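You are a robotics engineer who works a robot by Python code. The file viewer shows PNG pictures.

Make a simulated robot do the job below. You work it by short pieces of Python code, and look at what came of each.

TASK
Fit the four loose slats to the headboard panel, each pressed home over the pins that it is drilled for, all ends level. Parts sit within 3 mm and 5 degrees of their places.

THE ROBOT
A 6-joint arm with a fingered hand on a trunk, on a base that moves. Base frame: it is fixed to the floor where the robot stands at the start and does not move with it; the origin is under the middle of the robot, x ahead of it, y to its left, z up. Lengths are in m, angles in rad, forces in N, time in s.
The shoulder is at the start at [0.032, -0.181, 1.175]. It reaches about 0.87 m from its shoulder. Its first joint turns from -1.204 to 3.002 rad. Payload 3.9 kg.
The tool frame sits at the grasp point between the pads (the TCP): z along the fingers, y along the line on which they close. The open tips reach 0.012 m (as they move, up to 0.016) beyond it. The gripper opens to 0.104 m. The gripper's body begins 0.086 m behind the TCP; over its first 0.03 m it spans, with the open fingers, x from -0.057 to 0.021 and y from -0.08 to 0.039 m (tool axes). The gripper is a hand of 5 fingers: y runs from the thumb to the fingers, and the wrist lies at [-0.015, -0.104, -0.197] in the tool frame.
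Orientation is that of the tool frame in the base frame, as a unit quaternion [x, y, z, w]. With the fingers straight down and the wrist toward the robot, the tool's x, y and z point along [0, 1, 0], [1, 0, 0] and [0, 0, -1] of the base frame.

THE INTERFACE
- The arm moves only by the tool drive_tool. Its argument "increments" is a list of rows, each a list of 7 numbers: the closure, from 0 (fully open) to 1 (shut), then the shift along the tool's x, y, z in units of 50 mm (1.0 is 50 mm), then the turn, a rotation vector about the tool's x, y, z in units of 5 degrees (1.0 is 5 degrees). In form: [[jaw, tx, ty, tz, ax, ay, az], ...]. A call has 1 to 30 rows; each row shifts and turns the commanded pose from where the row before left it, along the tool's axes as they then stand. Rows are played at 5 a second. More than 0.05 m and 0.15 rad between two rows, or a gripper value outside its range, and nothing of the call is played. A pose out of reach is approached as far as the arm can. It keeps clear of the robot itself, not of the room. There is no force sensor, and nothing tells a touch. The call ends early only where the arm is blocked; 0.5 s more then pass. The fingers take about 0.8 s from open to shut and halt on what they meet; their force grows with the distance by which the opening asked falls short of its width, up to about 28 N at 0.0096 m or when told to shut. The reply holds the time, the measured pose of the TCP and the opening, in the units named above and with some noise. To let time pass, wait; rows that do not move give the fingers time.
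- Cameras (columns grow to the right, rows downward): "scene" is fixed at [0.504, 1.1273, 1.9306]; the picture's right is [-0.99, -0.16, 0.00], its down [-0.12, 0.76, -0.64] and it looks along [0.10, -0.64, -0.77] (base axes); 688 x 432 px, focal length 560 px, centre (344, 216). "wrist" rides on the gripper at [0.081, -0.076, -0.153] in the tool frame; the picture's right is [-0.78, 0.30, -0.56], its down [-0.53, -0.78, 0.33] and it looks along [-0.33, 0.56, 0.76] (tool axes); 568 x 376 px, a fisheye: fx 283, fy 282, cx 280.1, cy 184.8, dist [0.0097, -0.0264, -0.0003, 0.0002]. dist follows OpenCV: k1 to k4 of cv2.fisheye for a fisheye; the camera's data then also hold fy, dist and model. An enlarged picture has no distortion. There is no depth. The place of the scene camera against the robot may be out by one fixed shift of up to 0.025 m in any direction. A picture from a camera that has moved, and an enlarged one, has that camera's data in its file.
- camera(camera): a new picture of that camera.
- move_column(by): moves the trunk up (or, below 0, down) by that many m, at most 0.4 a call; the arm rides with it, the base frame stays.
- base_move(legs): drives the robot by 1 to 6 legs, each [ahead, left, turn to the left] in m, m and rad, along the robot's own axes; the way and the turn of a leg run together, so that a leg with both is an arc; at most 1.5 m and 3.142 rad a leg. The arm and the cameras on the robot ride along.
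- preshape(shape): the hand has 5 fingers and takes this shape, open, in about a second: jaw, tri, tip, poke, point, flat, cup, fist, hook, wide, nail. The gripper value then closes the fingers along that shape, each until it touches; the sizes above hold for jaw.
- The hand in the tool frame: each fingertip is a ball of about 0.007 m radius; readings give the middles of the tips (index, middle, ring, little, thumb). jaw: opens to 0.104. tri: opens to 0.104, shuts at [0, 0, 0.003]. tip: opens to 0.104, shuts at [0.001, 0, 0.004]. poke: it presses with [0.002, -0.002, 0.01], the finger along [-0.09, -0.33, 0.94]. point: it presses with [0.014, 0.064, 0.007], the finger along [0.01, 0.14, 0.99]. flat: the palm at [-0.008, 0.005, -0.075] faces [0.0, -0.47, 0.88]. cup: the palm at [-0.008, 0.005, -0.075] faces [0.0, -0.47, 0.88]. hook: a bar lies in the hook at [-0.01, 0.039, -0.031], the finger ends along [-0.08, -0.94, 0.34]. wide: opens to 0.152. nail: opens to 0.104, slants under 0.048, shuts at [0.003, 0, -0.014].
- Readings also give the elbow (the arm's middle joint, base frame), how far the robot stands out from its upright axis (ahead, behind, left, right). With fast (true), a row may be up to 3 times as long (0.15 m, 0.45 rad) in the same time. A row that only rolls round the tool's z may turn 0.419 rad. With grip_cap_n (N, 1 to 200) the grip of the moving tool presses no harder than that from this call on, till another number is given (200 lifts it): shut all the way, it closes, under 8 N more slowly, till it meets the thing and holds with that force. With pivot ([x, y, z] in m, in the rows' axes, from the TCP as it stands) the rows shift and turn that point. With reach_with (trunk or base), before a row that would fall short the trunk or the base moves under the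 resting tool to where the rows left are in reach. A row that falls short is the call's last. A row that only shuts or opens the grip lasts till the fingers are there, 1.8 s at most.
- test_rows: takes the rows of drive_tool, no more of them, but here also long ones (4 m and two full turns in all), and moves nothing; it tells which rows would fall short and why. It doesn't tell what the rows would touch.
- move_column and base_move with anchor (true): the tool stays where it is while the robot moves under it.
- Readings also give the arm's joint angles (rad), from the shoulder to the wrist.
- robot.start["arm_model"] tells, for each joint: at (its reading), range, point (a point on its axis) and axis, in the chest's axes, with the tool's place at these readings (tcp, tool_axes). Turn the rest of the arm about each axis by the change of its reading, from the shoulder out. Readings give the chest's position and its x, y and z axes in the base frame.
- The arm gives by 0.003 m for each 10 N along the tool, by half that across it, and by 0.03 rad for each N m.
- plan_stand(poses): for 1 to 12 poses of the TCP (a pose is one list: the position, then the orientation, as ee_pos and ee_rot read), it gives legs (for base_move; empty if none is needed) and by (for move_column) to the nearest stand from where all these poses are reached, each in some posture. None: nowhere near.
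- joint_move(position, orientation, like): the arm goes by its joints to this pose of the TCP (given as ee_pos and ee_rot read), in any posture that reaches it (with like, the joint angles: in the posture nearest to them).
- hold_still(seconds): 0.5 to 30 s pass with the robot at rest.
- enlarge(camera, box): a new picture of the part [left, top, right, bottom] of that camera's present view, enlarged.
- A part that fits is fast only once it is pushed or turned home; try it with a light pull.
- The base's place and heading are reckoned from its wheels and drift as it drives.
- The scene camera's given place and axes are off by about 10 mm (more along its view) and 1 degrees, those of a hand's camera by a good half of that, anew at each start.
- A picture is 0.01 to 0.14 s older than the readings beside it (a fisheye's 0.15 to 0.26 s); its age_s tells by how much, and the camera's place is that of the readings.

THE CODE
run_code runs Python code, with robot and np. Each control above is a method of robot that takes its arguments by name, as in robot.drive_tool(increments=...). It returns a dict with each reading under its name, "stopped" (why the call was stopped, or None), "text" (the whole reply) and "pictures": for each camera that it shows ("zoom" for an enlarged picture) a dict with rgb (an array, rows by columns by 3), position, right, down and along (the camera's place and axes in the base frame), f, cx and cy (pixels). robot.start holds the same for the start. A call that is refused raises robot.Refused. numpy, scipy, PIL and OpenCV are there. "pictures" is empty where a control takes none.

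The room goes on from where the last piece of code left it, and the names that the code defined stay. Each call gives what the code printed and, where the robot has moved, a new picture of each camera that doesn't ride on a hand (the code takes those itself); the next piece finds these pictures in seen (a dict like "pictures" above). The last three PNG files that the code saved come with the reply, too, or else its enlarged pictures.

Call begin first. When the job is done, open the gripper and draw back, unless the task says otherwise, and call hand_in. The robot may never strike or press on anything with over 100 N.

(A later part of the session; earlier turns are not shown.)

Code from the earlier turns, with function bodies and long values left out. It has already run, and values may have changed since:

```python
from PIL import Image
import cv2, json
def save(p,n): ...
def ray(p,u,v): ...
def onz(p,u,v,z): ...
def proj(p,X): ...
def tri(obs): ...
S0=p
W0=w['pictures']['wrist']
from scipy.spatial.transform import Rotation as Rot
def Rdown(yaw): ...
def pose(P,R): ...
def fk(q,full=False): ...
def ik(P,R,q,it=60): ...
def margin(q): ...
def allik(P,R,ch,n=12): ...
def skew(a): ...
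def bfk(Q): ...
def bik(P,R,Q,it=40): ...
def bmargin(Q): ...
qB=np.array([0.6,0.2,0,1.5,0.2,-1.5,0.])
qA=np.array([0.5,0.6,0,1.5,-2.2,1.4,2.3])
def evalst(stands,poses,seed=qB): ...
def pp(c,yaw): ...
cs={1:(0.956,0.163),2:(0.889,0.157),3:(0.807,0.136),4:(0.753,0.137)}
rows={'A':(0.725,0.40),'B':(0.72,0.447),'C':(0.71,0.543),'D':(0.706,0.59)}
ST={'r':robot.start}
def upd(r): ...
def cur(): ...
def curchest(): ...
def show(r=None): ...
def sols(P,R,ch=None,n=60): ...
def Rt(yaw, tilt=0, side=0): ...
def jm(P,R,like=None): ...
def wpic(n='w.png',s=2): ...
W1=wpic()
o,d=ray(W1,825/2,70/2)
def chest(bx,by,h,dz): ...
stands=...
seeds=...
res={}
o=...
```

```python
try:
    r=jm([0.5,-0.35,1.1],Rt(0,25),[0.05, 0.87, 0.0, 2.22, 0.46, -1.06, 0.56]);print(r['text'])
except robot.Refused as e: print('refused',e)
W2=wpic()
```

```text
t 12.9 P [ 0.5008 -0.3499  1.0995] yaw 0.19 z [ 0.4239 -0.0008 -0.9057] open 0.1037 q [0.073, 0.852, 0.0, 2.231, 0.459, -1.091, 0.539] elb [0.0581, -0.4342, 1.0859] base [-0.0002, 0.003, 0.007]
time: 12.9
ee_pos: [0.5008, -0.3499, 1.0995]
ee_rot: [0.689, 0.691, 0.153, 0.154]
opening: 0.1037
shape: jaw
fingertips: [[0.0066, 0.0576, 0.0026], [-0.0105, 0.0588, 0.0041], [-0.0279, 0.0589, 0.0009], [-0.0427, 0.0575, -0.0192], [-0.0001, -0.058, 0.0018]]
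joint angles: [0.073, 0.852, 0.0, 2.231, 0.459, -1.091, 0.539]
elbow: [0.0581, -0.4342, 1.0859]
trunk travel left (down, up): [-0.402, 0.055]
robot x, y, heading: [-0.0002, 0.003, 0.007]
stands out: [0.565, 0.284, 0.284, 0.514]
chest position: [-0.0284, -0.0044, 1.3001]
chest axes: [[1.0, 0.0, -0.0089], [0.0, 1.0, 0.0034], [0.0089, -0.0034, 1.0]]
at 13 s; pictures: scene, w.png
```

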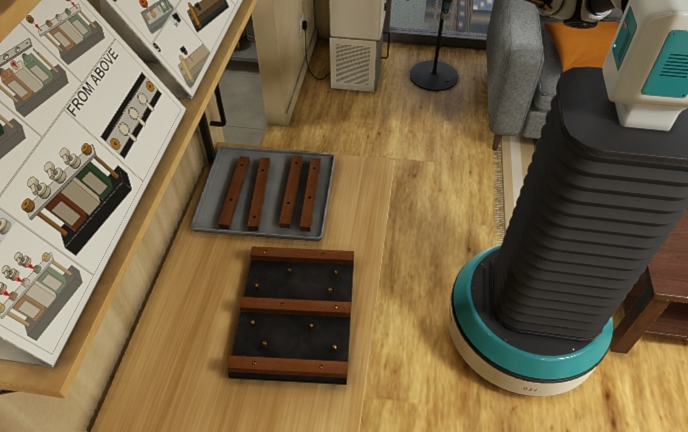

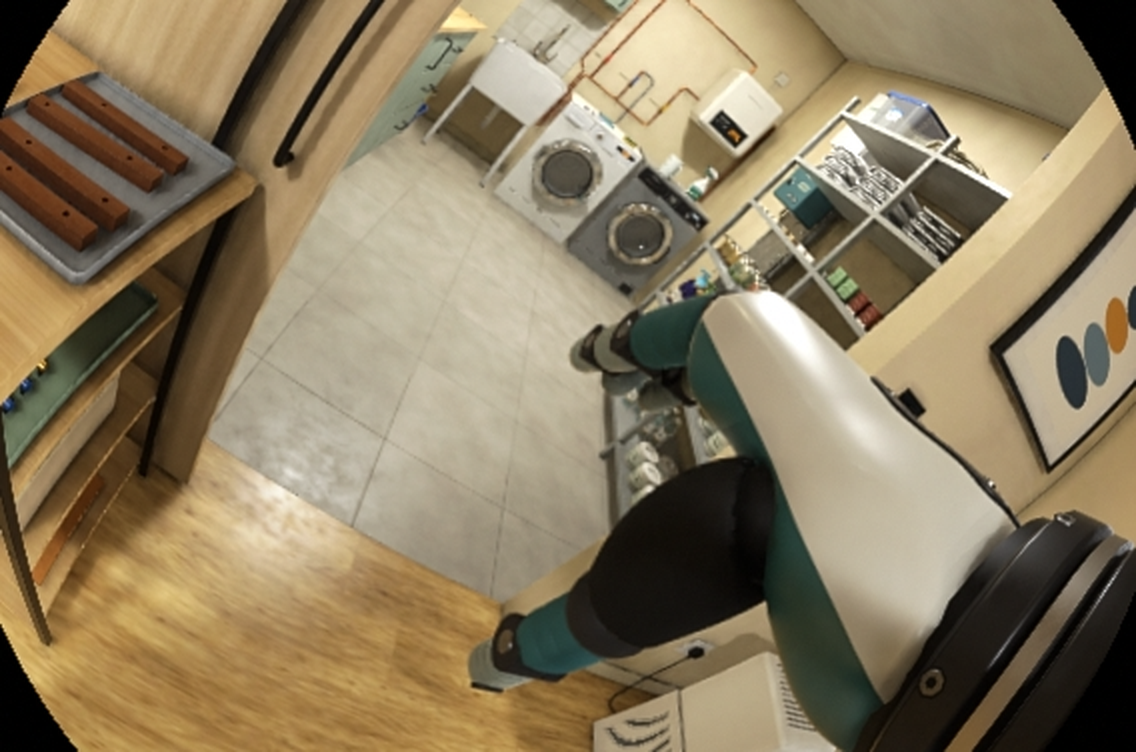

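```python
JAW={'v':0.0}
def mkrows(P0,R0,P1,R1,jaw,step=0.03,astep=0.10,jaw0=None):
    P0=np.array(P0,float);P1=np.array(P1,float)
    rv=Rot.from_matrix(R0.T@R1).as_rotvec()
    n=max(1,int(np.ceil(max(np.linalg.norm(P1-P0)/step,np.linalg.norm(rv)/astep))))
    rows_=[];R=R0.copy();dR=Rot.from_rotvec(rv/n).as_matrix()
    for i in range(n):
        t=R.T@(P1-P0)/n
        rows_.append([float(jaw)]+list(map(float,t/0.05))+list(map(float,rv/n/np.radians(5))));R=R@dR
    return rows_
def play(rows_,**k):
    for i in range(0,len(rows_),30):
        r=upd(robot.drive_tool(increments=rows_[i:i+30],**k))
        if r.get('stopped'): break
    return r
def pathcheck(P1,R1,n=12):
    P0,R0=cur();cp,ca=curchest();q=np.array(ST['r']['joint angles'],float);rv=Rot.from_matrix(R0.T@R1).as_rotvec();mm=9;jump=0
    for s in np.linspace(0,1,n+1)[1:]:
        P=P0+(np.array(P1)-P0)*s;R=R0@Rot.from_rotvec(rv*s).as_matrix()
        qn,ok=ik(ca.T@(P-cp),ca.T@R,q);jump=max(jump,np.abs(qn-q).max());q=qn
        if not ok: return False,q,-1,jump
        mm=min(mm,margin(q))
    return True,q,mm,jump
def goto(P1,R1=None,jaw=None,step=0.03,astep=0.10,quiet=False,check=True,**k):
    P0,R0=cur()
    if R1 is None:R1=R0
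    if jaw is not None: JAW['v']=jaw
    if check:
        ok,q,mm,jump=pathcheck(P1,R1)
        if not ok or jump>0.6: raise Exception('path not good %s %s %s %s'%(ok,q,mm,jump))
    r=play(mkrows(P0,R0,P1,R1,JAW['v'],step,astep),**k)
    if not quiet: show()
    return r
def base_to(x,y,h,**k):
    bx,by,bh=ST['r']['robot x, y, heading'];d=np.array([x-bx,y-by])
    c,s=np.cos(bh),np.sin(bh);legs=[]
    if np.linalg.norm(d)>0.005: legs.append([float(c*d[0]+s*d[1]),float(-s*d[0]+c*d[1]),0.0])
    if abs(h-bh)>0.01: legs.append([0.0,0.0,float(h-bh)])
    r=upd(robot.base_move(legs=legs,**k));show();return r
goto([0.48,-0.35,1.02],Rt(0,12))
r=base_to(0.17,0.55,0.45)
robot.hold_still(seconds=0.5)
W3=wpic()
```

```text
t 14.0 P [ 0.479  -0.3495  1.0197] yaw -0.28 z [ 0.2026  0.0052 -0.9793] open 0.1037 q [0.075, 0.702, 0.0, 2.149, 0.499, -1.271, 0.384] elb [0.0552, -0.3973, 1.0506] base [-0.0002, 0.003, 0.007]
t 18.7 P [0.7566 0.4127 1.0191] yaw 24.78 z [ 0.1865  0.0885 -0.9785] open 0.1037 q [0.077, 0.698, 0.0, 2.149, 0.492, -1.272, 0.379] elb [0.3931, 0.1959, 1.0515] base [0.1728, 0.5246, 0.437]
at 19 s; pictures: scene, w.png
```

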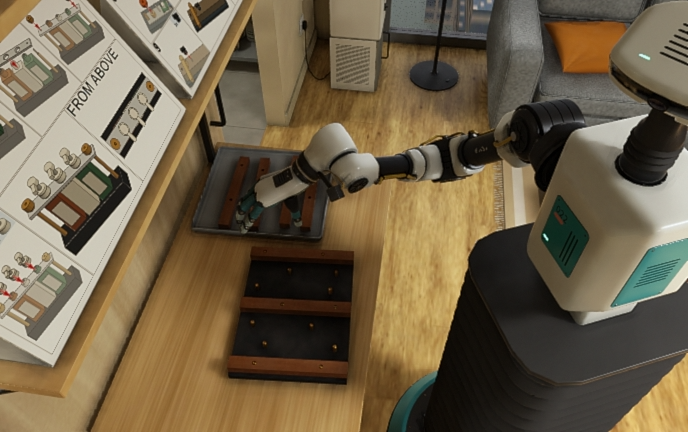

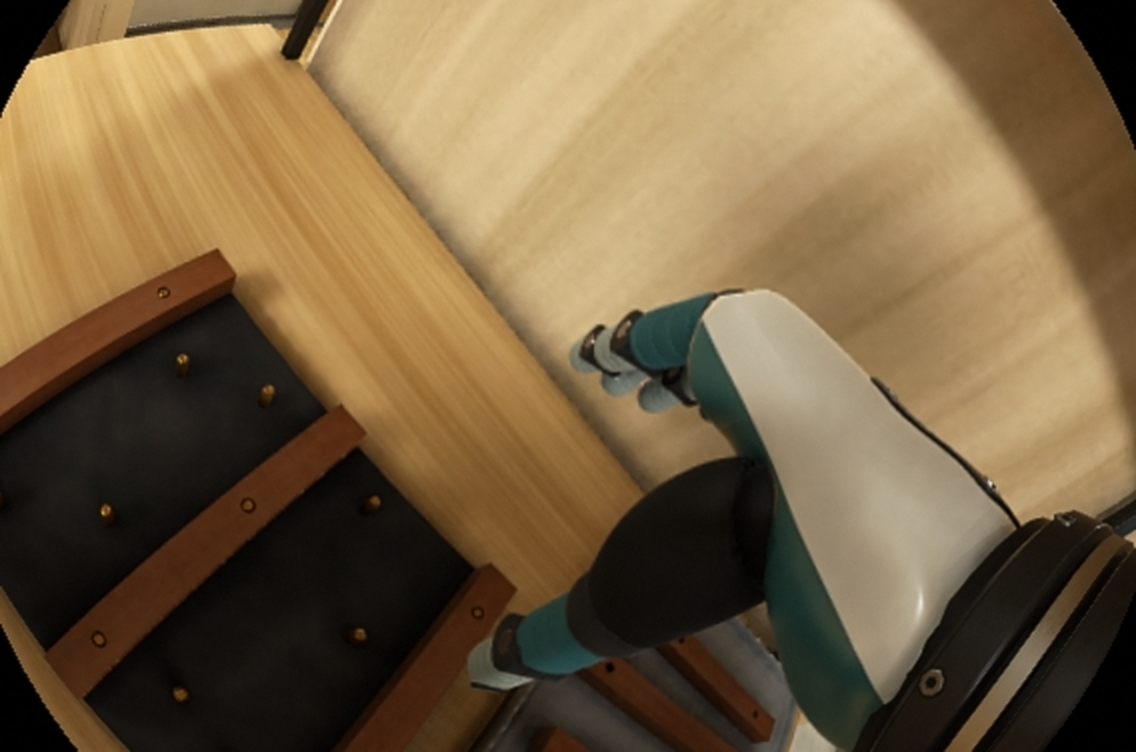

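```python
goto([0.70,0.42,0.95],Rt(30,0))
robot.hold_still(seconds=0.5)
W4=wpic()
def zoom(box,n=None,cam='wrist'):
    r=robot.enlarge(camera=cam,box=[int(round(b)) for b in box]);p=r['pictures']['zoom']
    if n: save(p,n)
    return p
def zoomat(p,X,hw=47,n=None,cam='wrist'):
    u,v=proj(p,X)[0];H,Wd=p['rgb'].shape[:2];hh=hw*H/Wd
    u=np.clip(u,hw,Wd-hw);v=np.clip(v,hh,H-hh)
    return zoom([u-hw,v-hh,u+hw,v+hh],n,cam)
X=tri([(W3,248/2,506/2),(S0,319.3-0,304)])[0]
X=onz(W3,248/2,506/2,0.83);print(X)
za=zoomat(W4,X,47,'z1.png');print({k:v for k,v in za.items() if k!='rgb'},za['rgb'].shape)
zb=zoomat(W4,X,140,'z2.png');print({k:v for k,v in zb.items() if k!='rgb'},zb['rgb'].shape)
print({k:v for k,v in W4.items() if k!='rgb'})
```

```text
t 20.2 P [0.698  0.4182 0.953 ] yaw 30.10 z [ 0.0035 -0.002  -1.    ] open 0.1037 q [0.009, 0.565, 0.0, 2.161, 0.494, -1.433, 0.223] elb [0.366, 0.2209, 1.0205] base [0.1728, 0.5246, 0.437]
[0.7274 0.4905 0.83  ]
{'position': array([0.5914, 0.4507, 1.104 ]), 'right': array([ 0.6441, -0.5218,  0.5594]), 'down': array([-0.4026, -0.8529, -0.3322]), 'along': array([ 0.6505, -0.0112, -0.7594]), 'f': 1550.1, 'cx': 749.9, 'cy': 270.8, 'age_s': 0.172} (568, 568, 3)
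{'position': array([0.5914, 0.4507, 1.104 ]), 'right': array([ 0.6441, -0.5218,  0.5594]), 'down': array([-0.4026, -0.8529, -0.3322]), 'along': array([ 0.6505, -0.0112, -0.7594]), 'f': 445.3, 'cx': 468.3, 'cy': 278.5, 'age_s': 0.172} (568, 568, 3)
{'position': array([0.5914, 0.4507, 1.104 ]), 'right': array([ 0.6441, -0.5218,  0.5594]), 'down': array([-0.4026, -0.8529, -0.3322]), 'along': array([ 0.6505, -0.0112, -0.7594]), 'f': 283.0, 'cx': 280.1, 'cy': 184.8, 'fy': 282.0, 'dist': array([ 0.0097, -0.0264, -0.0003,  0.0002]), 'model': 'fisheye', 'age_s': 0.172}
at 21 s; pictures: scene, w.png, z1.png, z2.png
```

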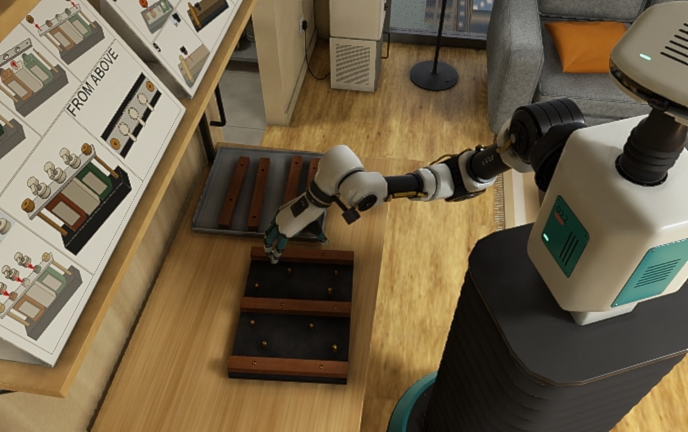

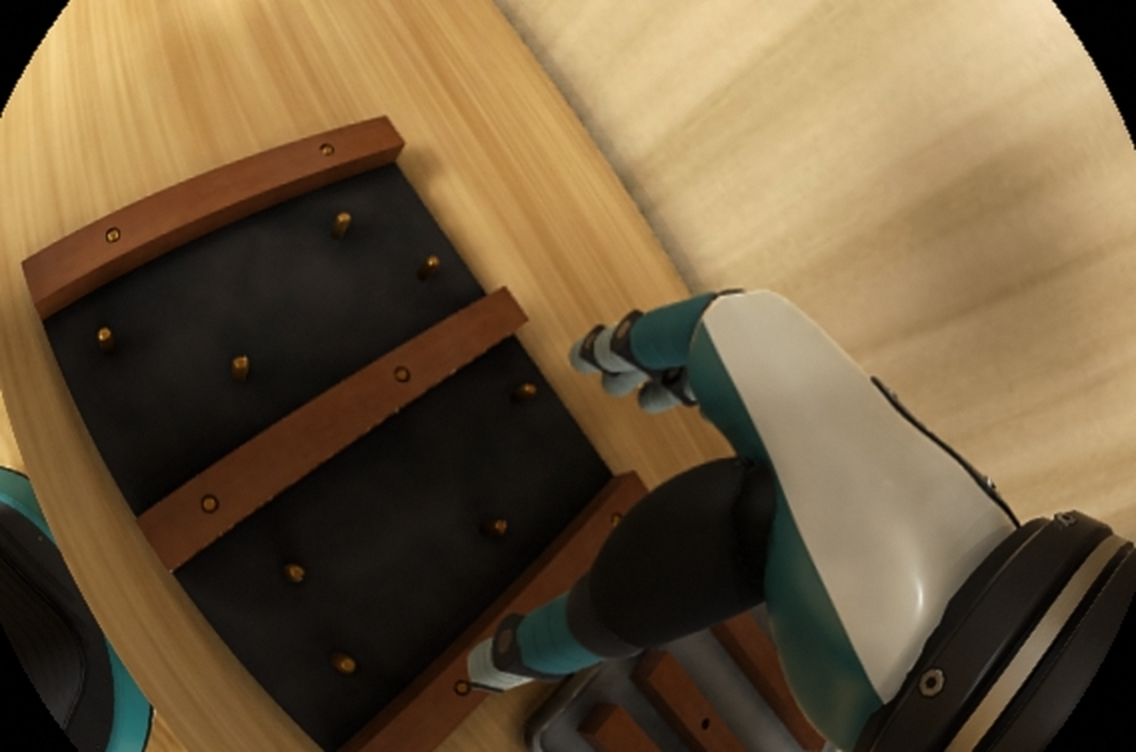

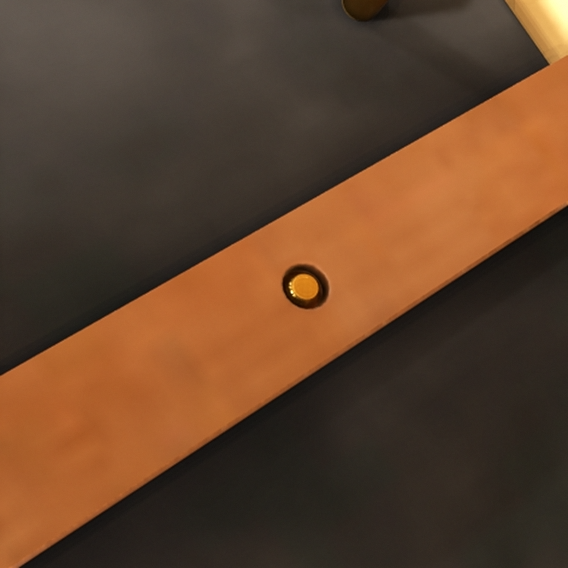

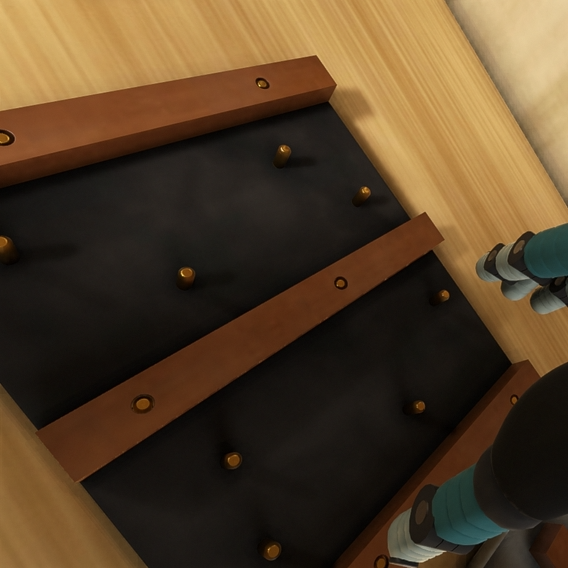

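```python
for i in range(5):
    r=upd(robot.hold_still(seconds=0.5));p=robot.camera(camera='wrist')['pictures']['wrist']
    P,R=cur();print(P,r['ee_rot'],p['position'],p['along'],R.T@(p['position']-P))
def ortho(p,c,half=0.012,res=0.0001,ex=np.array([1.,0,0]),ey=np.array([0,1.,0]),halfy=None):
    hy=halfy or half
    a=np.arange(-half,half+1e-9,res);b=np.arange(-hy,hy+1e-9,res)
    A,B=np.meshgrid(a,-b)
    X=np.array(c)+A[...,None]*ex+B[...,None]*ey
    uv=proj(p,X.reshape(-1,3)).reshape(A.shape+(2,)).astype(np.float32)
    return cv2.remap(np.ascontiguousarray(p['rgb']),uv[...,0],uv[...,1],cv2.INTER_CUBIC)
ims=[]
for u,v in ((343,220),(240,362),(294,573),(498,526),(105,335),(209,504)):
    z=zoom([u/2-24,v/2-24,u/2+24,v/2+24]);print(z['f'],z['rgb'].shape)
    ims.append(z['rgb'][134:434,134:434])
Image.fromarray(np.vstack([np.hstack(ims[:3]),np.hstack(ims[3:])])).save('z1.png')
```

```text
[0.6982 0.4182 0.9525] [0.499, 0.866, 0.0, 0.002] [0.5914 0.4507 1.104 ] [ 0.6505 -0.0111 -0.7594] [ 0.0811 -0.0758 -0.1519]
[0.6982 0.4182 0.9526] [0.499, 0.866, 0.0, 0.002] [0.5915 0.4506 1.104 ] [ 0.6505 -0.0112 -0.7593] [ 0.081  -0.0758 -0.1518]
[0.6982 0.4182 0.9526] [0.499, 0.866, 0.0, 0.002] [0.5915 0.4506 1.104 ] [ 0.6505 -0.0112 -0.7593] [ 0.081  -0.0758 -0.1518]
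[0.6982 0.4182 0.9526] [0.499, 0.866, 0.0, 0.002] [0.5915 0.4506 1.104 ] [ 0.6505 -0.0112 -0.7593] [ 0.081  -0.0758 -0.1518]
[0.6982 0.4182 0.9526] [0.499, 0.866, 0.0, 0.002] [0.5914 0.4506 1.104 ] [ 0.6505 -0.0112 -0.7593] [ 0.0811 -0.0758 -0.1518]
2118.9 (568, 568, 3)
2118.9 (568, 568, 3)
2118.9 (568, 568, 3)
2118.9 (568, 568, 3)
1447.0 (568, 568, 3)
1894.8 (568, 568, 3)
at 23 s; pictures: scene, z1.png
```

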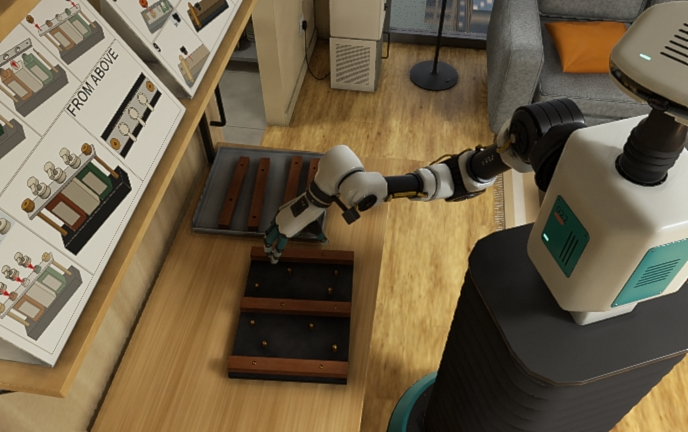

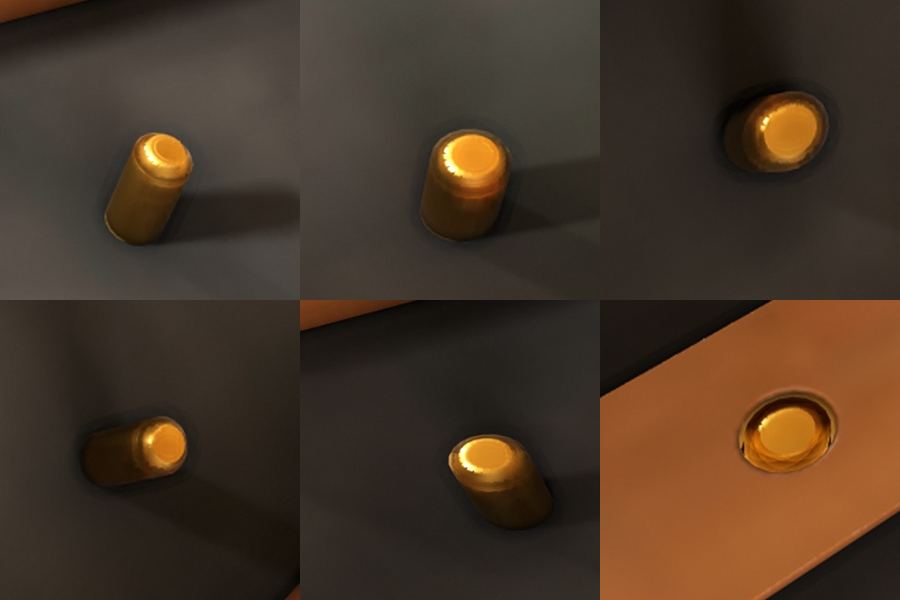

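```python
names=['F0a','F0b','Aa','Ab','Ba','Bb','F1a','F1b','Ca','Cb','Da','Db','F2a','F2b']
PM=dict(zip(names,[(0.0897,-0.144),(-0.0501,-0.144),(0.0247,-0.096),(-0.0846,-0.096),(0.0954,-0.048),(-0.0749,-0.048),(0.0308,0),(-0.0892,0),(0.0909,0.048),(-0.0396,0.048),(0.0551,0.096),(-0.0947,0.096),(0.0706,0.144),(-0.0695,0.144)]))
m3=dict(F2a=(164,293),Da=(182,359),Ca=(267,392),Cb=(106,509),F1a=(248,506),F1b=(98,639),Ba=(374,501),Bb=(180,694),Aa=(360,633),F0a=(477,613))
m4=dict(F2a=(327,150),Da=(344,218),Ca=(433,262),Cb=(240,361),F1a=(402,374),F1b=(209,504),Ba=(529,389),Bb=(295,572),Aa=(500,525),F0a=(618,519))
src=[];dst=[]
for k in m3:
    X,e=tri([(W3,m3[k][0]/2-.25,m3[k][1]/2-.25),(W4,m4[k][0]/2-.25,m4[k][1]/2-.25)]);print(k,X,round(e[0],4));src.append(PM[k]);dst.append(X)
def fit2d(src,dst):
    src=np.array(src)[:,:2];dst=np.array(dst)[:,:2];a=src-src.mean(0);b=dst-dst.mean(0)
    th=np.arctan2((a[:,0]*b[:,1]-a[:,1]*b[:,0]).sum(),(a*b).sum());R=np.array([[np.cos(th),-np.sin(th)],[np.sin(th),np.cos(th)]])
    t=dst.mean(0)-R@src.mean(0);return t,th,dst-(src@R.T+t)
t_,th_,res_=fit2d(src,dst);print(t_,np.degrees(th_),res_)
PAN=dict(c=np.r_[t_,np.mean(dst,0)[2]],th=th_)
def panpt(k,PAN_=None):
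    pn=PAN_ or PAN;x,y=PM[k][:2] if isinstance(k,str) else k[:2];c,s=np.cos(pn['th']),np.sin(pn['th'])
    return pn['c']+np.array([c*x-s*y,s*x+c*y,0])
for P,R in (([0.70,0.42,0.92],Rt(30)),([0.72,0.5,0.93],Rt(60)),([0.72,0.5,0.93],Rt(90)),([0.72,0.40,0.93],Rt(0)),([0.72,0.38,0.93],Rt(-20)),([0.72,0.45,0.93],Rt(30,-15)),([0.72,0.45,0.93],Rt(30,20)),([0.75,0.45,0.93],Rt(60,0,20)),([0.75,0.45,0.93],Rt(60,0,-20))):
    print(P,pathcheck(P,R))
```

```text
F2a [0.7551 0.6384 0.8334] 0.0003
Da [0.7427 0.5881 0.8344] 0.0008
Ca [0.7772 0.5404 0.8404] 0.0006
Cb [0.653  0.5345 0.8285] 0.0003
F1a [0.7249 0.4894 0.8376] 0.0003
F1b [0.6055 0.4799 0.8334] 0.0008
Ba [0.7957 0.4477 0.8315] 0.0006
Bb [0.6245 0.4332 0.8313] 0.0007
Aa [0.7304 0.3937 0.8315] 0.001
F0a [0.7923 0.3536 0.843 ] 0.0008
[0.6949 0.4879] 4.556986533962756 [[ 0.0013  0.0014]
 [ 0.0005  0.0001]
 [-0.0045 -0.0025]
 [ 0.0014  0.0019]
 [-0.0007 -0.0009]
 [-0.0005 -0.0009]
 [ 0.0019  0.0001]
 [ 0.0005 -0.0009]
 [ 0.0033 -0.0005]
 [-0.0034  0.0022]]
[0.7, 0.42, 0.92] (True, array([-0.0125,  0.5032,  0.    ,  2.0787,  0.4511, -1.3537,  0.1605]), np.float64(0.36789715088277664), np.float64(0.01723409118695929))
[0.72, 0.5, 0.93] (True, array([ 0.2645,  0.3362,  0.    ,  1.8867,  0.6724, -1.5382, -0.413 ]), np.float64(0.3792789291667322), np.float64(0.057152763345406615))
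[0.72, 0.5, 0.93] (True, array([ 0.4055,  0.3911,  0.    ,  1.6978,  0.982 , -1.7172, -0.8881]), np.float64(0.2898955463049888), np.float64(0.09572460655866369))
[0.72, 0.4, 0.93] (True, array([ 0.0775,  0.3323,  0.    ,  2.016 ,  0.0326, -1.505 ,  0.5195]), np.float64(0.369159881429054), np.float64(0.04087198756501342))
[0.72, 0.38, 0.93] (True, array([ 0.1164,  0.2605,  0.    ,  1.9579, -0.1956, -1.6066,  0.764 ]), np.float64(0.36711491509054905), np.float64(0.06441703127517867))
[0.72, 0.45, 0.93] (True, array([ 0.3269,  0.2737,  0.    ,  1.8327,  0.3119, -1.7567, -0.004 ]), np.float64(0.2503954005175031), np.float64(0.0391656358907293))
[0.72, 0.45, 0.93] (True, array([-0.137 ,  0.4367,  0.    ,  2.0887,  0.3144, -0.9091,  0.162 ]), np.float64(0.3621033363120194), np.float64(0.05285439347703802))
[0.75, 0.45, 0.93] (True, array([ 0.4191,  0.5797,  0.    ,  1.5144,  1.1865, -1.5417, -0.4182]), np.float64(0.3933913466648091), np.float64(0.08785092320980692))
[0.75, 0.45, 0.93] (True, array([ 0.1585,  0.3581,  0.    ,  1.9517,  0.4317, -1.3538, -0.5763]), np.float64(0.378731991483217), np.float64(0.07200161790225135))
at 23 s; pictures: none, as the robot has not moved
```

```python
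def grab(keys,ptf,maxang=62):
    upd(robot.hold_still(seconds=0.6))
    p=wpic(None);out={'full':p,'pose':cur(),'z':{}}
    for k in keys:
        X=ptf(k);u,v=proj(p,X)[0];d=X-p['position'];ang=np.degrees(np.arccos(d@p['along']/np.linalg.norm(d)))
        if ang>maxang or not(12<u<556 and 12<v<364): continue
        try: out['z'][k]=zoom([max(0,u-24),max(0,v-24),min(568,u+24),min(376,v+24)])
        except robot.Refused as e: print(k,e)
    return out
views=[]
for P,R in (([0.70,0.42,0.92],Rt(30)),([0.72,0.5,0.93],Rt(60)),([0.72,0.5,0.93],Rt(90)),([0.75,0.45,0.93],Rt(60,0,20)),([0.75,0.45,0.95],Rt(60,0,-20)),([0.72,0.45,0.93],Rt(30,20)),([0.72,0.45,0.93],Rt(30,-15)),([0.72,0.42,0.93],Rt(0)),([0.72,0.42,0.93],Rt(-20))):
    goto(P,R,quiet=True);v=grab(names,panpt);views.append(v)
    Pm,Rm=v['pose'];print(Pm-P,np.degrees(Rot.from_matrix(Rm@R.T).as_rotvec()),len(v['z']))
def sheet(views,ptf,keys,half=0.012,res=0.00025):
    n=int(round(2*half/res))+1;rows_=[]
    for v in views:
        rows_.append(np.hstack([ortho(v['z'][k],ptf(k),half,res) if k in v['z'] else np.zeros((n,n,3),np.uint8) for k in keys]))
    return np.vstack(rows_)
Image.fromarray(sheet(views,panpt,names)).save('z1.png')
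```

```text
[-0.0005  0.0019 -0.001 ] [-0.1565 -0.0419 -0.0015] 14
[ 0.0015 -0.0016 -0.0001] [0.1484 0.5537 0.2036] 11
[0.0005 0.0019 0.0006] [ 0.3438 -0.1146 -0.3438] 12
[ 0.003  -0.0018 -0.0004] [-0.3964 -0.1113 -0.0518] 13
[-0.0027  0.0006 -0.0013] [0.2178 0.3929 0.0085] 14
[0.0005 0.0003 0.0005] [-0.2523 -0.3849 -0.1831] 11
[-0.0003  0.     -0.0011] [0.3224 0.054  0.1118] 14
[ 0.0002 -0.0005 -0.0003] [-0.2431 -0.2431  0.    ] 12
[-0.0014  0.0008  0.0003] [0.2535 0.0376 0.2094] 11
at 45 s; pictures: scene, z1.png
```

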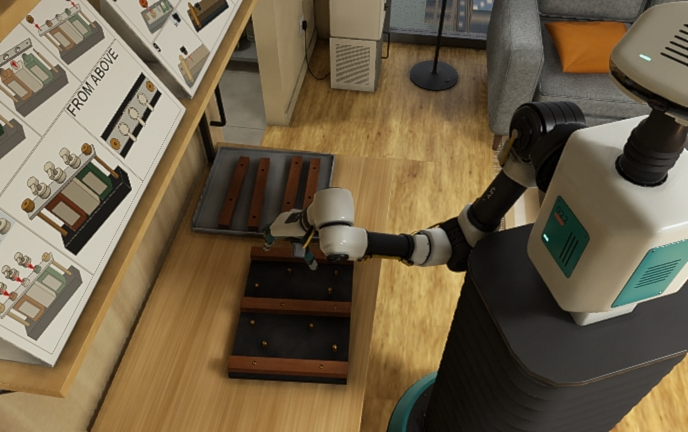

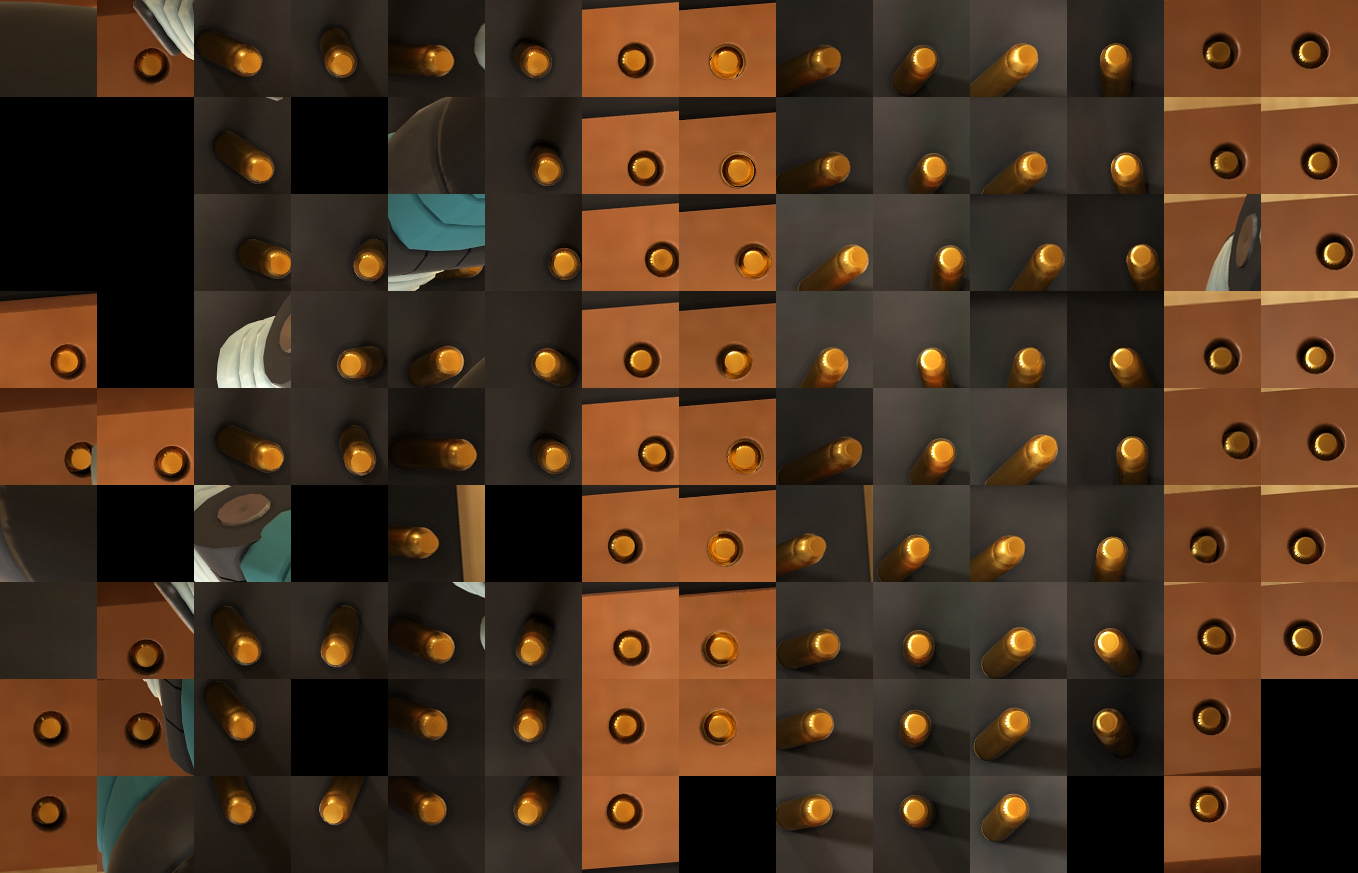

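```python
from scipy import ndimage as ndi
from scipy.optimize import least_squares
def radial_fit(g,c,r0,sign,span,n=72,iters=3,fixr=False):
    # edge of a round spot; sign=+1: brighter outside
    c=np.array(c,float);r=r0;a=np.linspace(0,2*np.pi,n,endpoint=False);D=np.c_[np.cos(a),np.sin(a)]
    for it in range(iters):
        s=np.arange(r-span,r+span+.01,0.25)
        pts=c+D[:,None,:]*s[None,:,None]
        val=ndi.map_coordinates(g,[pts[...,1],pts[...,0]],order=1,mode='nearest')
        gr=sign*ndi.gaussian_filter1d(val,3,axis=1,order=1,mode='nearest')
        j=gr.argmax(1);w=np.clip(gr.max(1),0,None);w=np.sqrt(np.minimum(w/(np.median(w)+1e-9),1.));E=c+D*s[j][:,None]
        f=least_squares(lambda x:w*(np.linalg.norm(E-x[:2],axis=1)-(r0 if fixr else x[2])),np.r_[c,r],loss='cauchy',f_scale=0.7)
        c=f.x[:2];r=r0 if fixr else f.x[2];span=max(3,span*0.7)
    return c,r,np.median(np.abs(np.linalg.norm(E-c,axis=1)-r))
def findpin(p,X,half=0.013,res=0.0001,search=None):
    im=ortho(p,X,half,res);f=im.astype(np.float32);g=f[...,0]+f[...,1]-1.5*f[...,2]
    yy,xx=np.mgrid[-45:46,-45:46];rr=np.hypot(xx,yy)*res
    K=(rr<0.0022)/(rr<0.0022).sum()-((rr>0.0029)&(rr<0.0041))/((rr>0.0029)&(rr<0.0041)).sum()
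    sc=cv2.filter2D(g,-1,K.astype(np.float32),borderType=cv2.BORDER_REPLICATE);n=im.shape[0];m=(n-1)/2
    if search:
        y2,x2=np.mgrid[:n,:n];sc[np.hypot(x2-m,y2-m)*res>search]=-1e9
    j=np.unravel_index(sc.argmax(),sc.shape);c0=np.array([j[1],j[0]],float)
    gm=ndi.grey_opening(g,size=(7,7))
    c,r,e=radial_fit(gm,c0,0.0024/res,-1,7)
    col=f[int(c0[1])-8:int(c0[1])+9,int(c0[0])-8:int(c0[0])+9].reshape(-1,3).mean(0) if 8<=c0.min() and c0.max()<n-9 else np.zeros(3)
    ok=sc.max()>55 and col[0]>col[2]+70 and 0.0019<r*res<0.0031 and np.linalg.norm(c-c0)<8
    Xd=np.array(X)+np.array([(c[0]-m)*res,-(c[1]-m)*res,0])
    vis=im.copy();cv2.circle(vis,(int(c[0]*16),int(c[1]*16)),int(abs(r)*16),(0,255,0) if ok else (255,0,255),1,cv2.LINE_AA,4)
    return dict(ok=ok,X=Xd,uv=proj(p,Xd)[0],r=r*res,e=e*res,sc=sc.max(),vis=vis,c=c)
def cropc(d,h=48):
    im=np.pad(d['vis'],((h,h),(h,h),(0,0)));x,y=np.clip(np.round(d['c']).astype(int),0,d['vis'].shape[0]-1);return im[y:y+2*h,x:x+2*h]
rows_=[]
for v in views:
    v['d']={k:findpin(z,panpt(k)) for k,z in v['z'].items()}
    rows_.append(np.hstack([cropc(v['d'][k]) if k in v['d'] else np.zeros((96,96,3),np.uint8) for k in names]))
Image.fromarray(np.vstack(rows_)).save('z1.png')
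print([round(d['r']*1000,2) for v in views for d in v['d'].values() if d['ok']])
```

```text
[np.float64(2.55), np.float64(2.58), np.float64(2.54), np.float64(2.52), np.float64(2.55), np.float64(2.57), np.float64(2.92), np.float64(2.65), np.float64(2.57), np.float64(2.67), np.float64(2.63), np.float64(2.72), np.float64(2.65), np.float64(2.58), np.float64(2.61), np.float64(2.67), np.float64(2.92), np.float64(2.77), np.float64(2.63), np.float64(2.69), np.float64(2.37), np.float64(2.71), np.float64(2.64), np.float64(2.55), np.float64(2.58), np.float64(2.53), np.float64(2.56), np.float64(2.72), np.float64(2.51), np.float64(2.72), np.float64(2.44), np.float64(2.78), np.float64(2.66), np.float64(2.64), np.float64(2.56), np.float64(2.55), np.float64(2.56), np.float64(2.64), np.float64(2.78), np.float64(2.74), np.float64(2.31), np.float64(2.75), np.float64(2.62), np.float64(2.67), np.float64(2.61), np.float64(2.54), np.float64(2.6), np.float64(2.7), np.float64(2.69), np.float64(2.66), np.float64(2.62), np.float64(2.7), np.float64(2.96), np.float64(2.75), np.float64(2.56), np.float64(2.73), np.float64(2.69), np.float64(2.7), np.float64(2.7), np.float64(2.55), np.float64(2.53), np.float64(2.95), np.float64(2.61), np.float64(2.56), np.float64(2.71), np.float64(2.44), np.float64(2.59), np.float64(2.65), np.float64(2.58), np.float64(2.77), np.float64(2.56), np.float64(2.74), np.float64(2.57), np.float64(2.72), np.float64(2.91), np.float64(2.72), np.float64(2.69), np.float64(2.61), np.float64(2.29), np.float64(2.75), np.float64(2.66), np.float64(2.55), np.float64(2.55), np.float64(2.64), np.float64(2.59), np.float64(2.54), np.float64(2.72), np.float64(2.93), np.float64(2.69), np.float64(2.61), np.float64(2.63), np.float64(2.64), np.float64(2.75), np.float64(2.55), np.float64(2.66), np.float64(2.51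), np.float64(2.53), np.float64(2.63), np.float64(2.67), np.float64(2.61), np.float64(2.53), np.float64(2.68)]
at 45 s; pictures: z1.png
```

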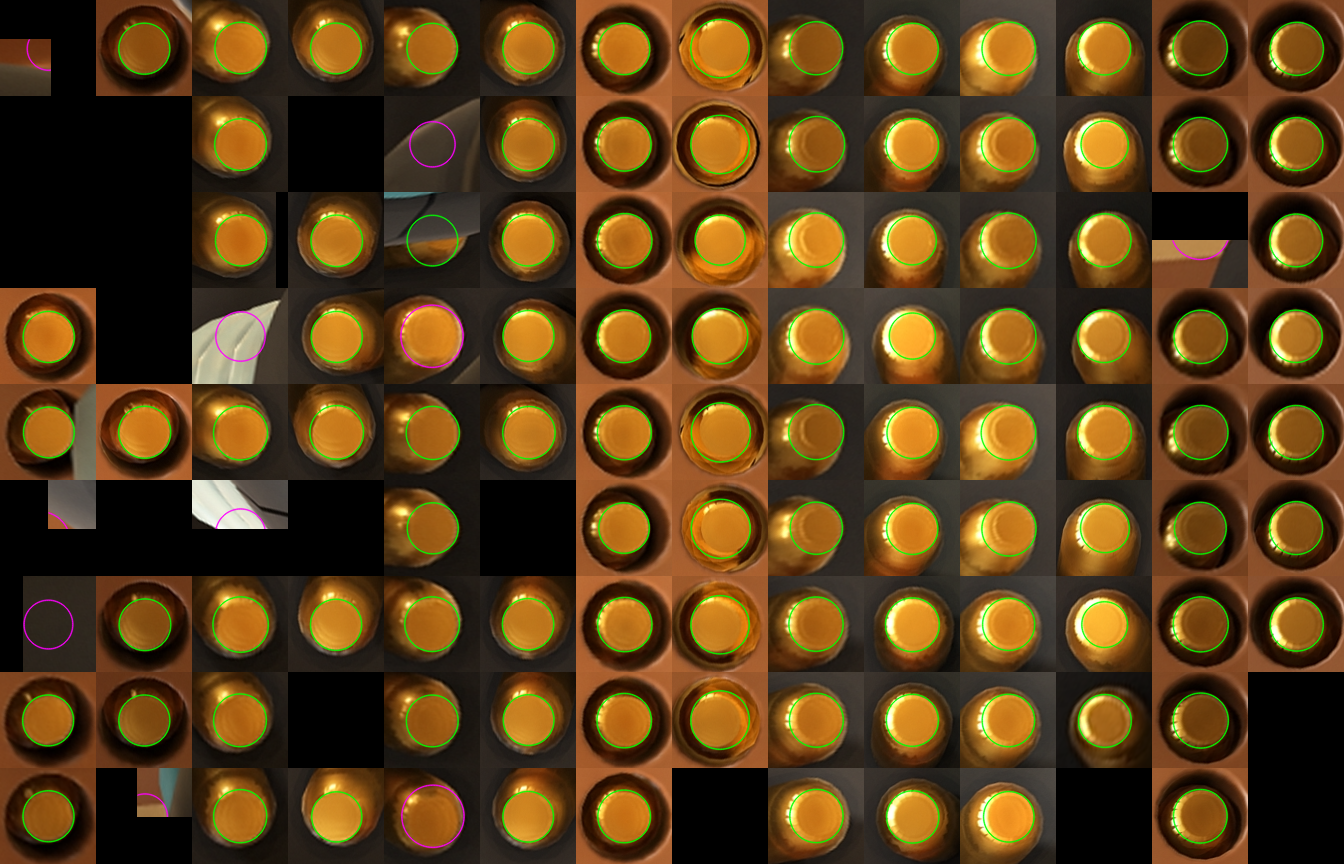

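```python
views[2]['d']['Ba']['ok']=False
CAL={'x':np.zeros(6)}
def corr(p,x=None):
    x=CAL['x'] if x is None else x
    Rn=np.stack([p['right'],p['down'],p['along']],1);U,_,Vt=np.linalg.svd(Rn);Rn=U@Vt
    R=Rn@Rot.from_rotvec(x[3:6]).as_matrix();q=dict(p)
    q['position']=p['position']+Rn@x[:3];q['right'],q['down'],q['along']=R.T;return q
obs=[(i,k,v['z'][k],d['uv']) for i,v in enumerate(views) for k,d in v['d'].items() if d['ok']]
def resid(x):
    out=[]
    for i,k,z,uv in obs:
        j=names.index(k);X=np.r_[x[7+2*j:9+2*j],x[6]]
        out.append((onz(corr(z,x),*uv,x[6])-X)[:2]*1000)
    return np.concatenate(out)
x0=np.r_[np.zeros(6),0.833,np.concatenate([panpt(k)[:2] for k in names])]
f=least_squares(resid,x0,loss='soft_l1',f_scale=0.3,x_scale=0.001)
print(f.x[:3]*1000,np.degrees(f.x[3:6]),f.x[6]);rr=resid(f.x).reshape(-1,2);print('rms',rr.std(0))
for i in range(len(views)):
    m=np.array([o[0]==i for o in obs]);print(i,rr[m].mean(0),rr[m].std(0))
cov=np.linalg.inv(f.jac.T@f.jac)*0.3**2;print(np.sqrt(np.diag(cov))[:7]*1000)
pts=f.x[7:].reshape(-1,2)
t_,th_,res_=fit2d([PM[k] for k in names],pts);print(t_,np.degrees(th_))
c,s=np.cos(th_),np.sin(th_)
for k,q in zip(names,pts): print(k,np.array([[c,s],[-s,c]])@(q-t_))
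BA=f
```

```text
[ 0.8141 -7.4043  1.4026] [ 0.4353 -0.0081 -0.8966] 0.8374810224616301
rms [0.4703 0.542 ]
0 [0.0353 0.7224] [0.189  0.1978]
1 [ 0.1626 -0.1838] [0.2087 0.1595]
2 [-0.0767  0.9591] [0.22   0.4062]
3 [-0.0566 -0.1905] [0.1259 0.1811]
4 [0.1924 0.023 ] [0.1789 0.1305]
5 [-1.0388 -0.9659] [0.3812 0.3269]
6 [-0.6266 -0.1468] [0.2654 0.0745]
7 [0.3167 0.0499] [0.2305 0.1275]
8 [ 0.2928 -0.0252] [0.2036 0.1681]
[0.493  0.4413 0.3618 1.4245 1.6826 1.125  0.285 ]
[0.7005 0.4904] 5.758754287951531
F0a [ 0.0909 -0.1451]
F0b [-0.0502 -0.1447]
Aa [ 0.0255 -0.0964]
Ab [-0.0853 -0.0962]
Ba [ 0.0958 -0.0484]
Bb [-0.0751 -0.0481]
F1a [ 0.0305 -0.0001]
F1b [-0.0903  0.0001]
Ca [0.091 0.048]
Cb [-0.0397  0.0483]
Da [0.0559 0.0963]
Db [-0.0951  0.0967]
F2a [0.0709 0.1446]
F2b [-0.0701  0.1449]
at 45 s; pictures: none, as the robot has not moved
```

```python
nv=len(views)
def shiftcam(p,y,c):
    # rigid move of a camera in the base frame about c
    R=Rot.from_rotvec(y[3:6]).as_matrix();q=dict(p);q['position']=c+R@(p['position']-c)+y[:3]
    for k in('right','down','along'):q[k]=R@p[k]
    return q
def resid2(x):
    out=[]
    for i,k,z,uv in obs:
        j=names.index(k);X=np.r_[x[7+2*j:9+2*j],x[6]]
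        out.append((onz(shiftcam(corr(z,x),x[35+6*i:41+6*i],views[i]['pose'][0]),*uv,x[6])-X)[:2]*1000)
    y=x[35:].reshape(-1,6)
    return np.concatenate(out+[(y[:,:3]/0.0006*0.15).ravel(),(y[:,3:]/0.0015*0.15).ravel()])
f2=least_squares(resid2,np.r_[BA.x,np.zeros(6*nv)],loss='soft_l1',f_scale=0.3,x_scale=0.001,max_nfev=12)
print(f2.x[:3]*1000,np.degrees(f2.x[3:6]),f2.x[6]);rr=resid2(f2.x)[:2*len(obs)].reshape(-1,2);print('rms',rr.std(0))
print(f2.x[35:].reshape(-1,6)*[1000,1000,1000,57.3,57.3,57.3])
pts=f2.x[7:35].reshape(-1,2)
t_,th_,res_=fit2d([PM[k] for k in names],pts);print(t_,np.degrees(th_))
c,s=np.cos(th_),np.sin(th_)
PM2={k:np.array([[c,s],[-s,c]])@(q-t_) for k,q in zip(names,pts)}
print(PM2)
CAL['x']=f2.x[:6].copy();PAN=dict(c=np.r_[t_,f2.x[6]],th=th_);PM=PM2
ex=np.array([c,s,0]);ey=np.array([-s,c,0])
ims=[]
for i in (0,6):
    pc=shiftcam(corr(views[i]['full']),f2.x[35+6*i:41+6*i],views[i]['pose'][0])
    ims.append(ortho(pc,PAN['c'],0.15,0.0005,ex,ey,0.18))
Image.fromarray(np.hstack(ims)).save('z1.png')
```

```text
[ 0.4684 -7.2713  2.2368] [ 0.2837  0.071  -0.6397] 0.8373700360897057
rms [0.1159 0.0617]
[[-0.0052 -0.288  -0.133  -0.0635 -0.0401  0.0626]
 [ 0.0058  0.2694 -0.0389 -0.0293  0.0179 -0.0349]
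 [ 0.1796 -0.6806 -1.0429  0.0293 -0.0075 -0.042 ]
 [ 0.0125  0.3111 -0.0567  0.0054  0.0031 -0.053 ]
 [-0.5599 -0.2331 -0.3404  0.0192  0.0113 -0.0612]
 [ 0.5668  0.3683  0.7811  0.0337  0.0139  0.0088]
 [ 0.6452  0.3737  0.1857  0.013  -0.0003  0.0187]
 [-0.3653 -0.0984  0.037   0.0148  0.0066  0.0495]
 [-0.4419 -0.0739  0.5071  0.0009  0.0151  0.0608]]
[0.7005 0.4902] 5.435020843244564
{'F0a': array([ 0.0904, -0.1446]), 'F0b': array([-0.05  , -0.1443]), 'Aa': array([ 0.0252, -0.0962]), 'Ab': array([-0.085 , -0.0961]), 'Ba': array([ 0.0956, -0.0482]), 'Bb': array([-0.0749, -0.048 ]), 'F1a': array([ 0.0303, -0.    ]), 'F1b': array([-0.0898,  0.0001]), 'Ca': array([0.0906, 0.0479]), 'Cb': array([-0.0397,  0.0482]), 'Da': array([0.0556, 0.0961]), 'Db': array([-0.0947,  0.0964]), 'F2a': array([0.0707, 0.1443]), 'F2b': array([-0.0697,  0.1445])}
at 45 s; pictures: z1.png
```

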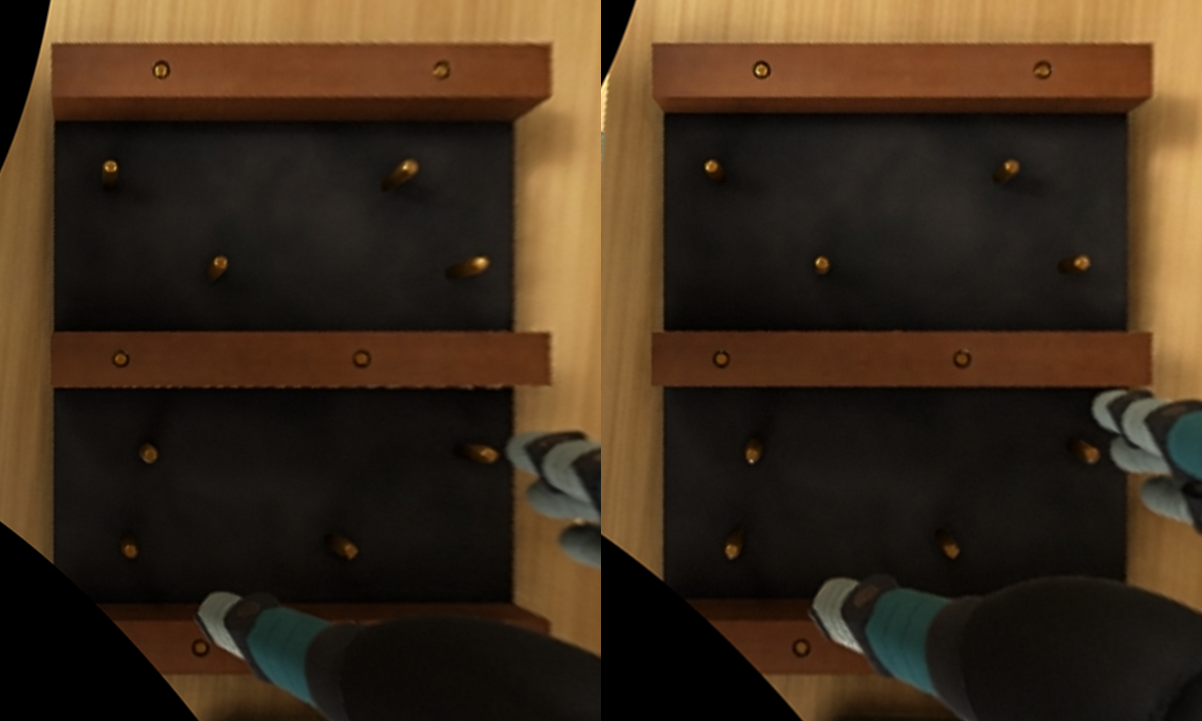

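```python
PM={k:np.array(v) for k,v in dict(F0a=(.09,-.144),F0b=(-.05,-.144),Aa=(.025,-.096),Ab=(-.085,-.096),Ba=(.095,-.048),Bb=(-.075,-.048),F1a=(.03,0),F1b=(-.09,0),Ca=(.09,.048),Cb=(-.04,.048),Da=(.055,.096),Db=(-.095,.096),F2a=(.07,.144),F2b=(-.07,.144)).items()}
r=goto([0.76,0.13,0.93],Rt(5),jaw=0.6)
r=upd(robot.hold_still(seconds=0.6));print(r['opening'],r['fingertips'])
T1=corr(wpic())
Image.fromarray(ortho(T1,[0.85,0.15,0.825],0.2,0.0005)).save('z1.png')
```

```text
Traceback (most recent call last):
  File "code21", line 2, in <module>
    r=goto([0.76,0.13,0.93],Rt(5),jaw=0.6)
  File "code13", line 30, in goto
    if not ok or jump>0.6: raise Exception('path not good %s %s %s %s'%(ok,q,mm,jump))
                           ^^^^^^^^^^^^^^^^^^^^^^^^^^^^^^^^^^^^^^^^^^^^^^^^^^^^^^^^^^^
Exception: path not good False [-0.6125  1.4612  0.      1.9014  0.4985 -0.726   1.3711] -1 0.3184927741385324
at 45 s; pictures: none, as the robot has not moved
```

```python
def smin(Q):
    p,r,pts,axs=bfk(Q);J=np.concatenate([np.cross(axs,p[:,None]-pts),0.3*axs],2)
    return np.linalg.svd(J,compute_uv=False)[:,-1],np.linalg.det(J)
print(smin(np.array([v for v in [ST['r']['joint angles'],qB]],float)))
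def rate(stands,poses,seed=qB,top=5,nm=''):
    m,Q=evalst(stands,poses,seed);s,d=smin(Q.reshape(-1,7));s=(s*np.sign(d)*SG).reshape(m.shape)
    sc=np.minimum(m/0.5,s/0.08).min(1);o=np.argsort(-sc)[:top]
    for i in o: print(nm,np.round(stands[i],2),'m %.2f s %.3f'%(m[i].min(),s[i].min()),np.round(Q[i,0],2))
    return sc
SG=np.sign(smin(np.array([ST['r']['joint angles']],float))[1][0])
def pp(c,yaw): return [([c[0],c[1],z],Rdown(np.radians(yaw))) for z in (0.825,0.93)]
stands=[(bx,by,h,0.12) for bx in (0.1,0.15,0.2) for by in np.arange(0.0,1.25,0.05) for h in np.arange(-0.6,1.5,0.15)]
cs={1:(0.94,0.16),2:(0.875,0.155),3:(0.79,0.135),4:(0.74,0.135)}
rows={k:panpt((0,y))[:2] for k,y in dict(A=-.096,B=-.048,C=.048,D=.096).items()}
rate(stands,pp(cs[4],5)+pp(cs[3],5),nm='p43',top=4)
rate(stands,pp(cs[1],3)+pp(cs[2],7),nm='p12',top=4)
for k in 'ABD': rate(stands,pp(rows[k],-84.5),nm=k,top=4)
rate(stands,pp(rows['C'],95.5),nm='C',top=3);
```

```text
(array([0.1157, 0.1324]), array([-0.0007, -0.0009]))
p43 [0.1  0.3  0.45 0.12] m 0.66 s 0.110 [ 0.21  0.41  0.    1.46  0.19 -1.06  0.36]
p43 [0.15 0.4  0.15 0.12] m 0.63 s 0.105 [ 0.32  0.27  0.    1.4   0.25 -1.08  0.02]
p43 [0.2  0.45 0.15 0.12] m 0.68 s 0.100 [ 0.13  0.44  0.    1.59  0.4  -1.06  0.08]
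p43 [0.15 0.35 0.3  0.12] m 0.62 s 0.111 [ 0.17  0.35  0.    1.55  0.21 -1.09  0.23]
p12 [0.2  0.1  0.9  0.12] m 0.60 s 0.096 [ 0.38  0.49  0.    1.1   0.03 -1.02  0.77]
p12 [0.2  0.15 0.75 0.12] m 0.61 s 0.096 [ 0.47  0.4   0.    1.04  0.   -0.98  0.61]
p12 [0.2  0.25 0.6  0.12] m 0.68 s 0.091 [ 0.5   0.41  0.    1.    0.11 -0.93  0.42]
p12 [0.2  0.2  0.75 0.12] m 0.68 s 0.091 [ 0.37  0.5   0.    1.12  0.12 -0.98  0.6 ]
A [ 0.2   0.85 -0.15  0.12] m 0.43 s 0.080 [ 0.65  0.07  0.    0.81 -0.58 -1.3   1.4 ]
A [0.2  0.95 0.15 0.12] m 0.40 s 0.078 [ 0.4   0.57  0.    0.96 -0.11 -1.3   1.44]
A [0.2  0.95 0.   0.12] m 0.43 s 0.064 [ 0.63  0.39  0.    0.73 -0.32 -1.2   1.36]
A [0.15 0.9  0.15 0.12] m 0.42 s 0.064 [ 0.6   0.44  0.    0.75 -0.28 -1.27  1.46]
B [ 0.2   0.9  -0.15  0.12] m 0.42 s 0.083 [ 0.63  0.08  0.    0.84 -0.57 -1.31  1.39]
B [0.2  1.   0.   0.12] m 0.46 s 0.067 [ 0.61  0.39  0.    0.76 -0.31 -1.21  1.36]
B [0.15 0.95 0.15 0.12] m 0.41 s 0.067 [ 0.57  0.45  0.    0.78 -0.27 -1.28  1.46]
B [0.2  1.   0.15 0.12] m 0.40 s 0.080 [ 0.38  0.58  0.    0.98 -0.1  -1.31  1.44]
D [ 0.2   1.1  -0.15  0.12] m 0.47 s 0.075 [ 0.65  0.18  0.    0.79 -0.49 -1.24  1.35]
D [0.2  1.15 0.   0.12] m 0.46 s 0.074 [ 0.55  0.42  0.    0.84 -0.27 -1.24  1.35]
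D [0.15 1.05 0.   0.12] m 0.41 s 0.073 [ 0.65  0.22  0.    0.78 -0.46 -1.31  1.45]
D [ 0.2   1.05 -0.15  0.12] m 0.40 s 0.091 [ 0.58  0.1   0.    0.92 -0.55 -1.33  1.37]
C [0.2  0.1  1.35 0.12] m 0.67 s 0.103 [ 0.37  0.45  0.    1.31  0.71 -1.11 -0.48]
C [0.15 0.2  1.2  0.12] m 0.66 s 0.103 [ 0.32  0.5   0.    1.37  0.84 -1.16 -0.62]
C [0.2  0.2  1.2  0.12] m 0.62 s 0.105 [ 0.22  0.43  0.    1.55  0.74 -1.18 -0.51]
at 45 s; pictures: none, as the robot has not moved
```

```python
base_to(0.18,0.42,0.12)
r=goto([0.745,0.14,0.93],Rt(5),jaw=0.6)
r=upd(robot.hold_still(seconds=0.6));print(r['opening'],r['fingertips'])
T1=corr(wpic())
Image.fromarray(ortho(T1,[0.85,0.15,0.825],0.2,0.0005)).save('z1.png')
```

```text
t 47.3 P [0.6654 0.1496 0.9302] yaw -38.41 z [ 0.0009  0.0027 -1.    ] open 0.1037 q [0.182, 0.096, 0.0, 1.916, -0.349, -1.609, 0.689] elb [0.303, 0.2212, 0.9839] base [0.181, 0.4227, 0.116]
t 50.0 P [0.7455 0.1402 0.9306] yaw 5.27 z [ 0.0013  0.0015 -1.    ] open 0.0421 q [0.321, 0.37, 0.0, 1.73, 0.339, -1.386, 0.08] elb [0.3508, 0.1421, 1.0167] base [0.181, 0.4227, 0.117]
0.0421 [[0.0055, 0.0285, 0.0037], [-0.0112, 0.0282, 0.0041], [-0.0275, 0.0285, -0.0002], [-0.0424, 0.031, -0.0114], [0.0008, -0.0291, 0.0033]]
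at 51 s; pictures: scene, w.png, z1.png
```

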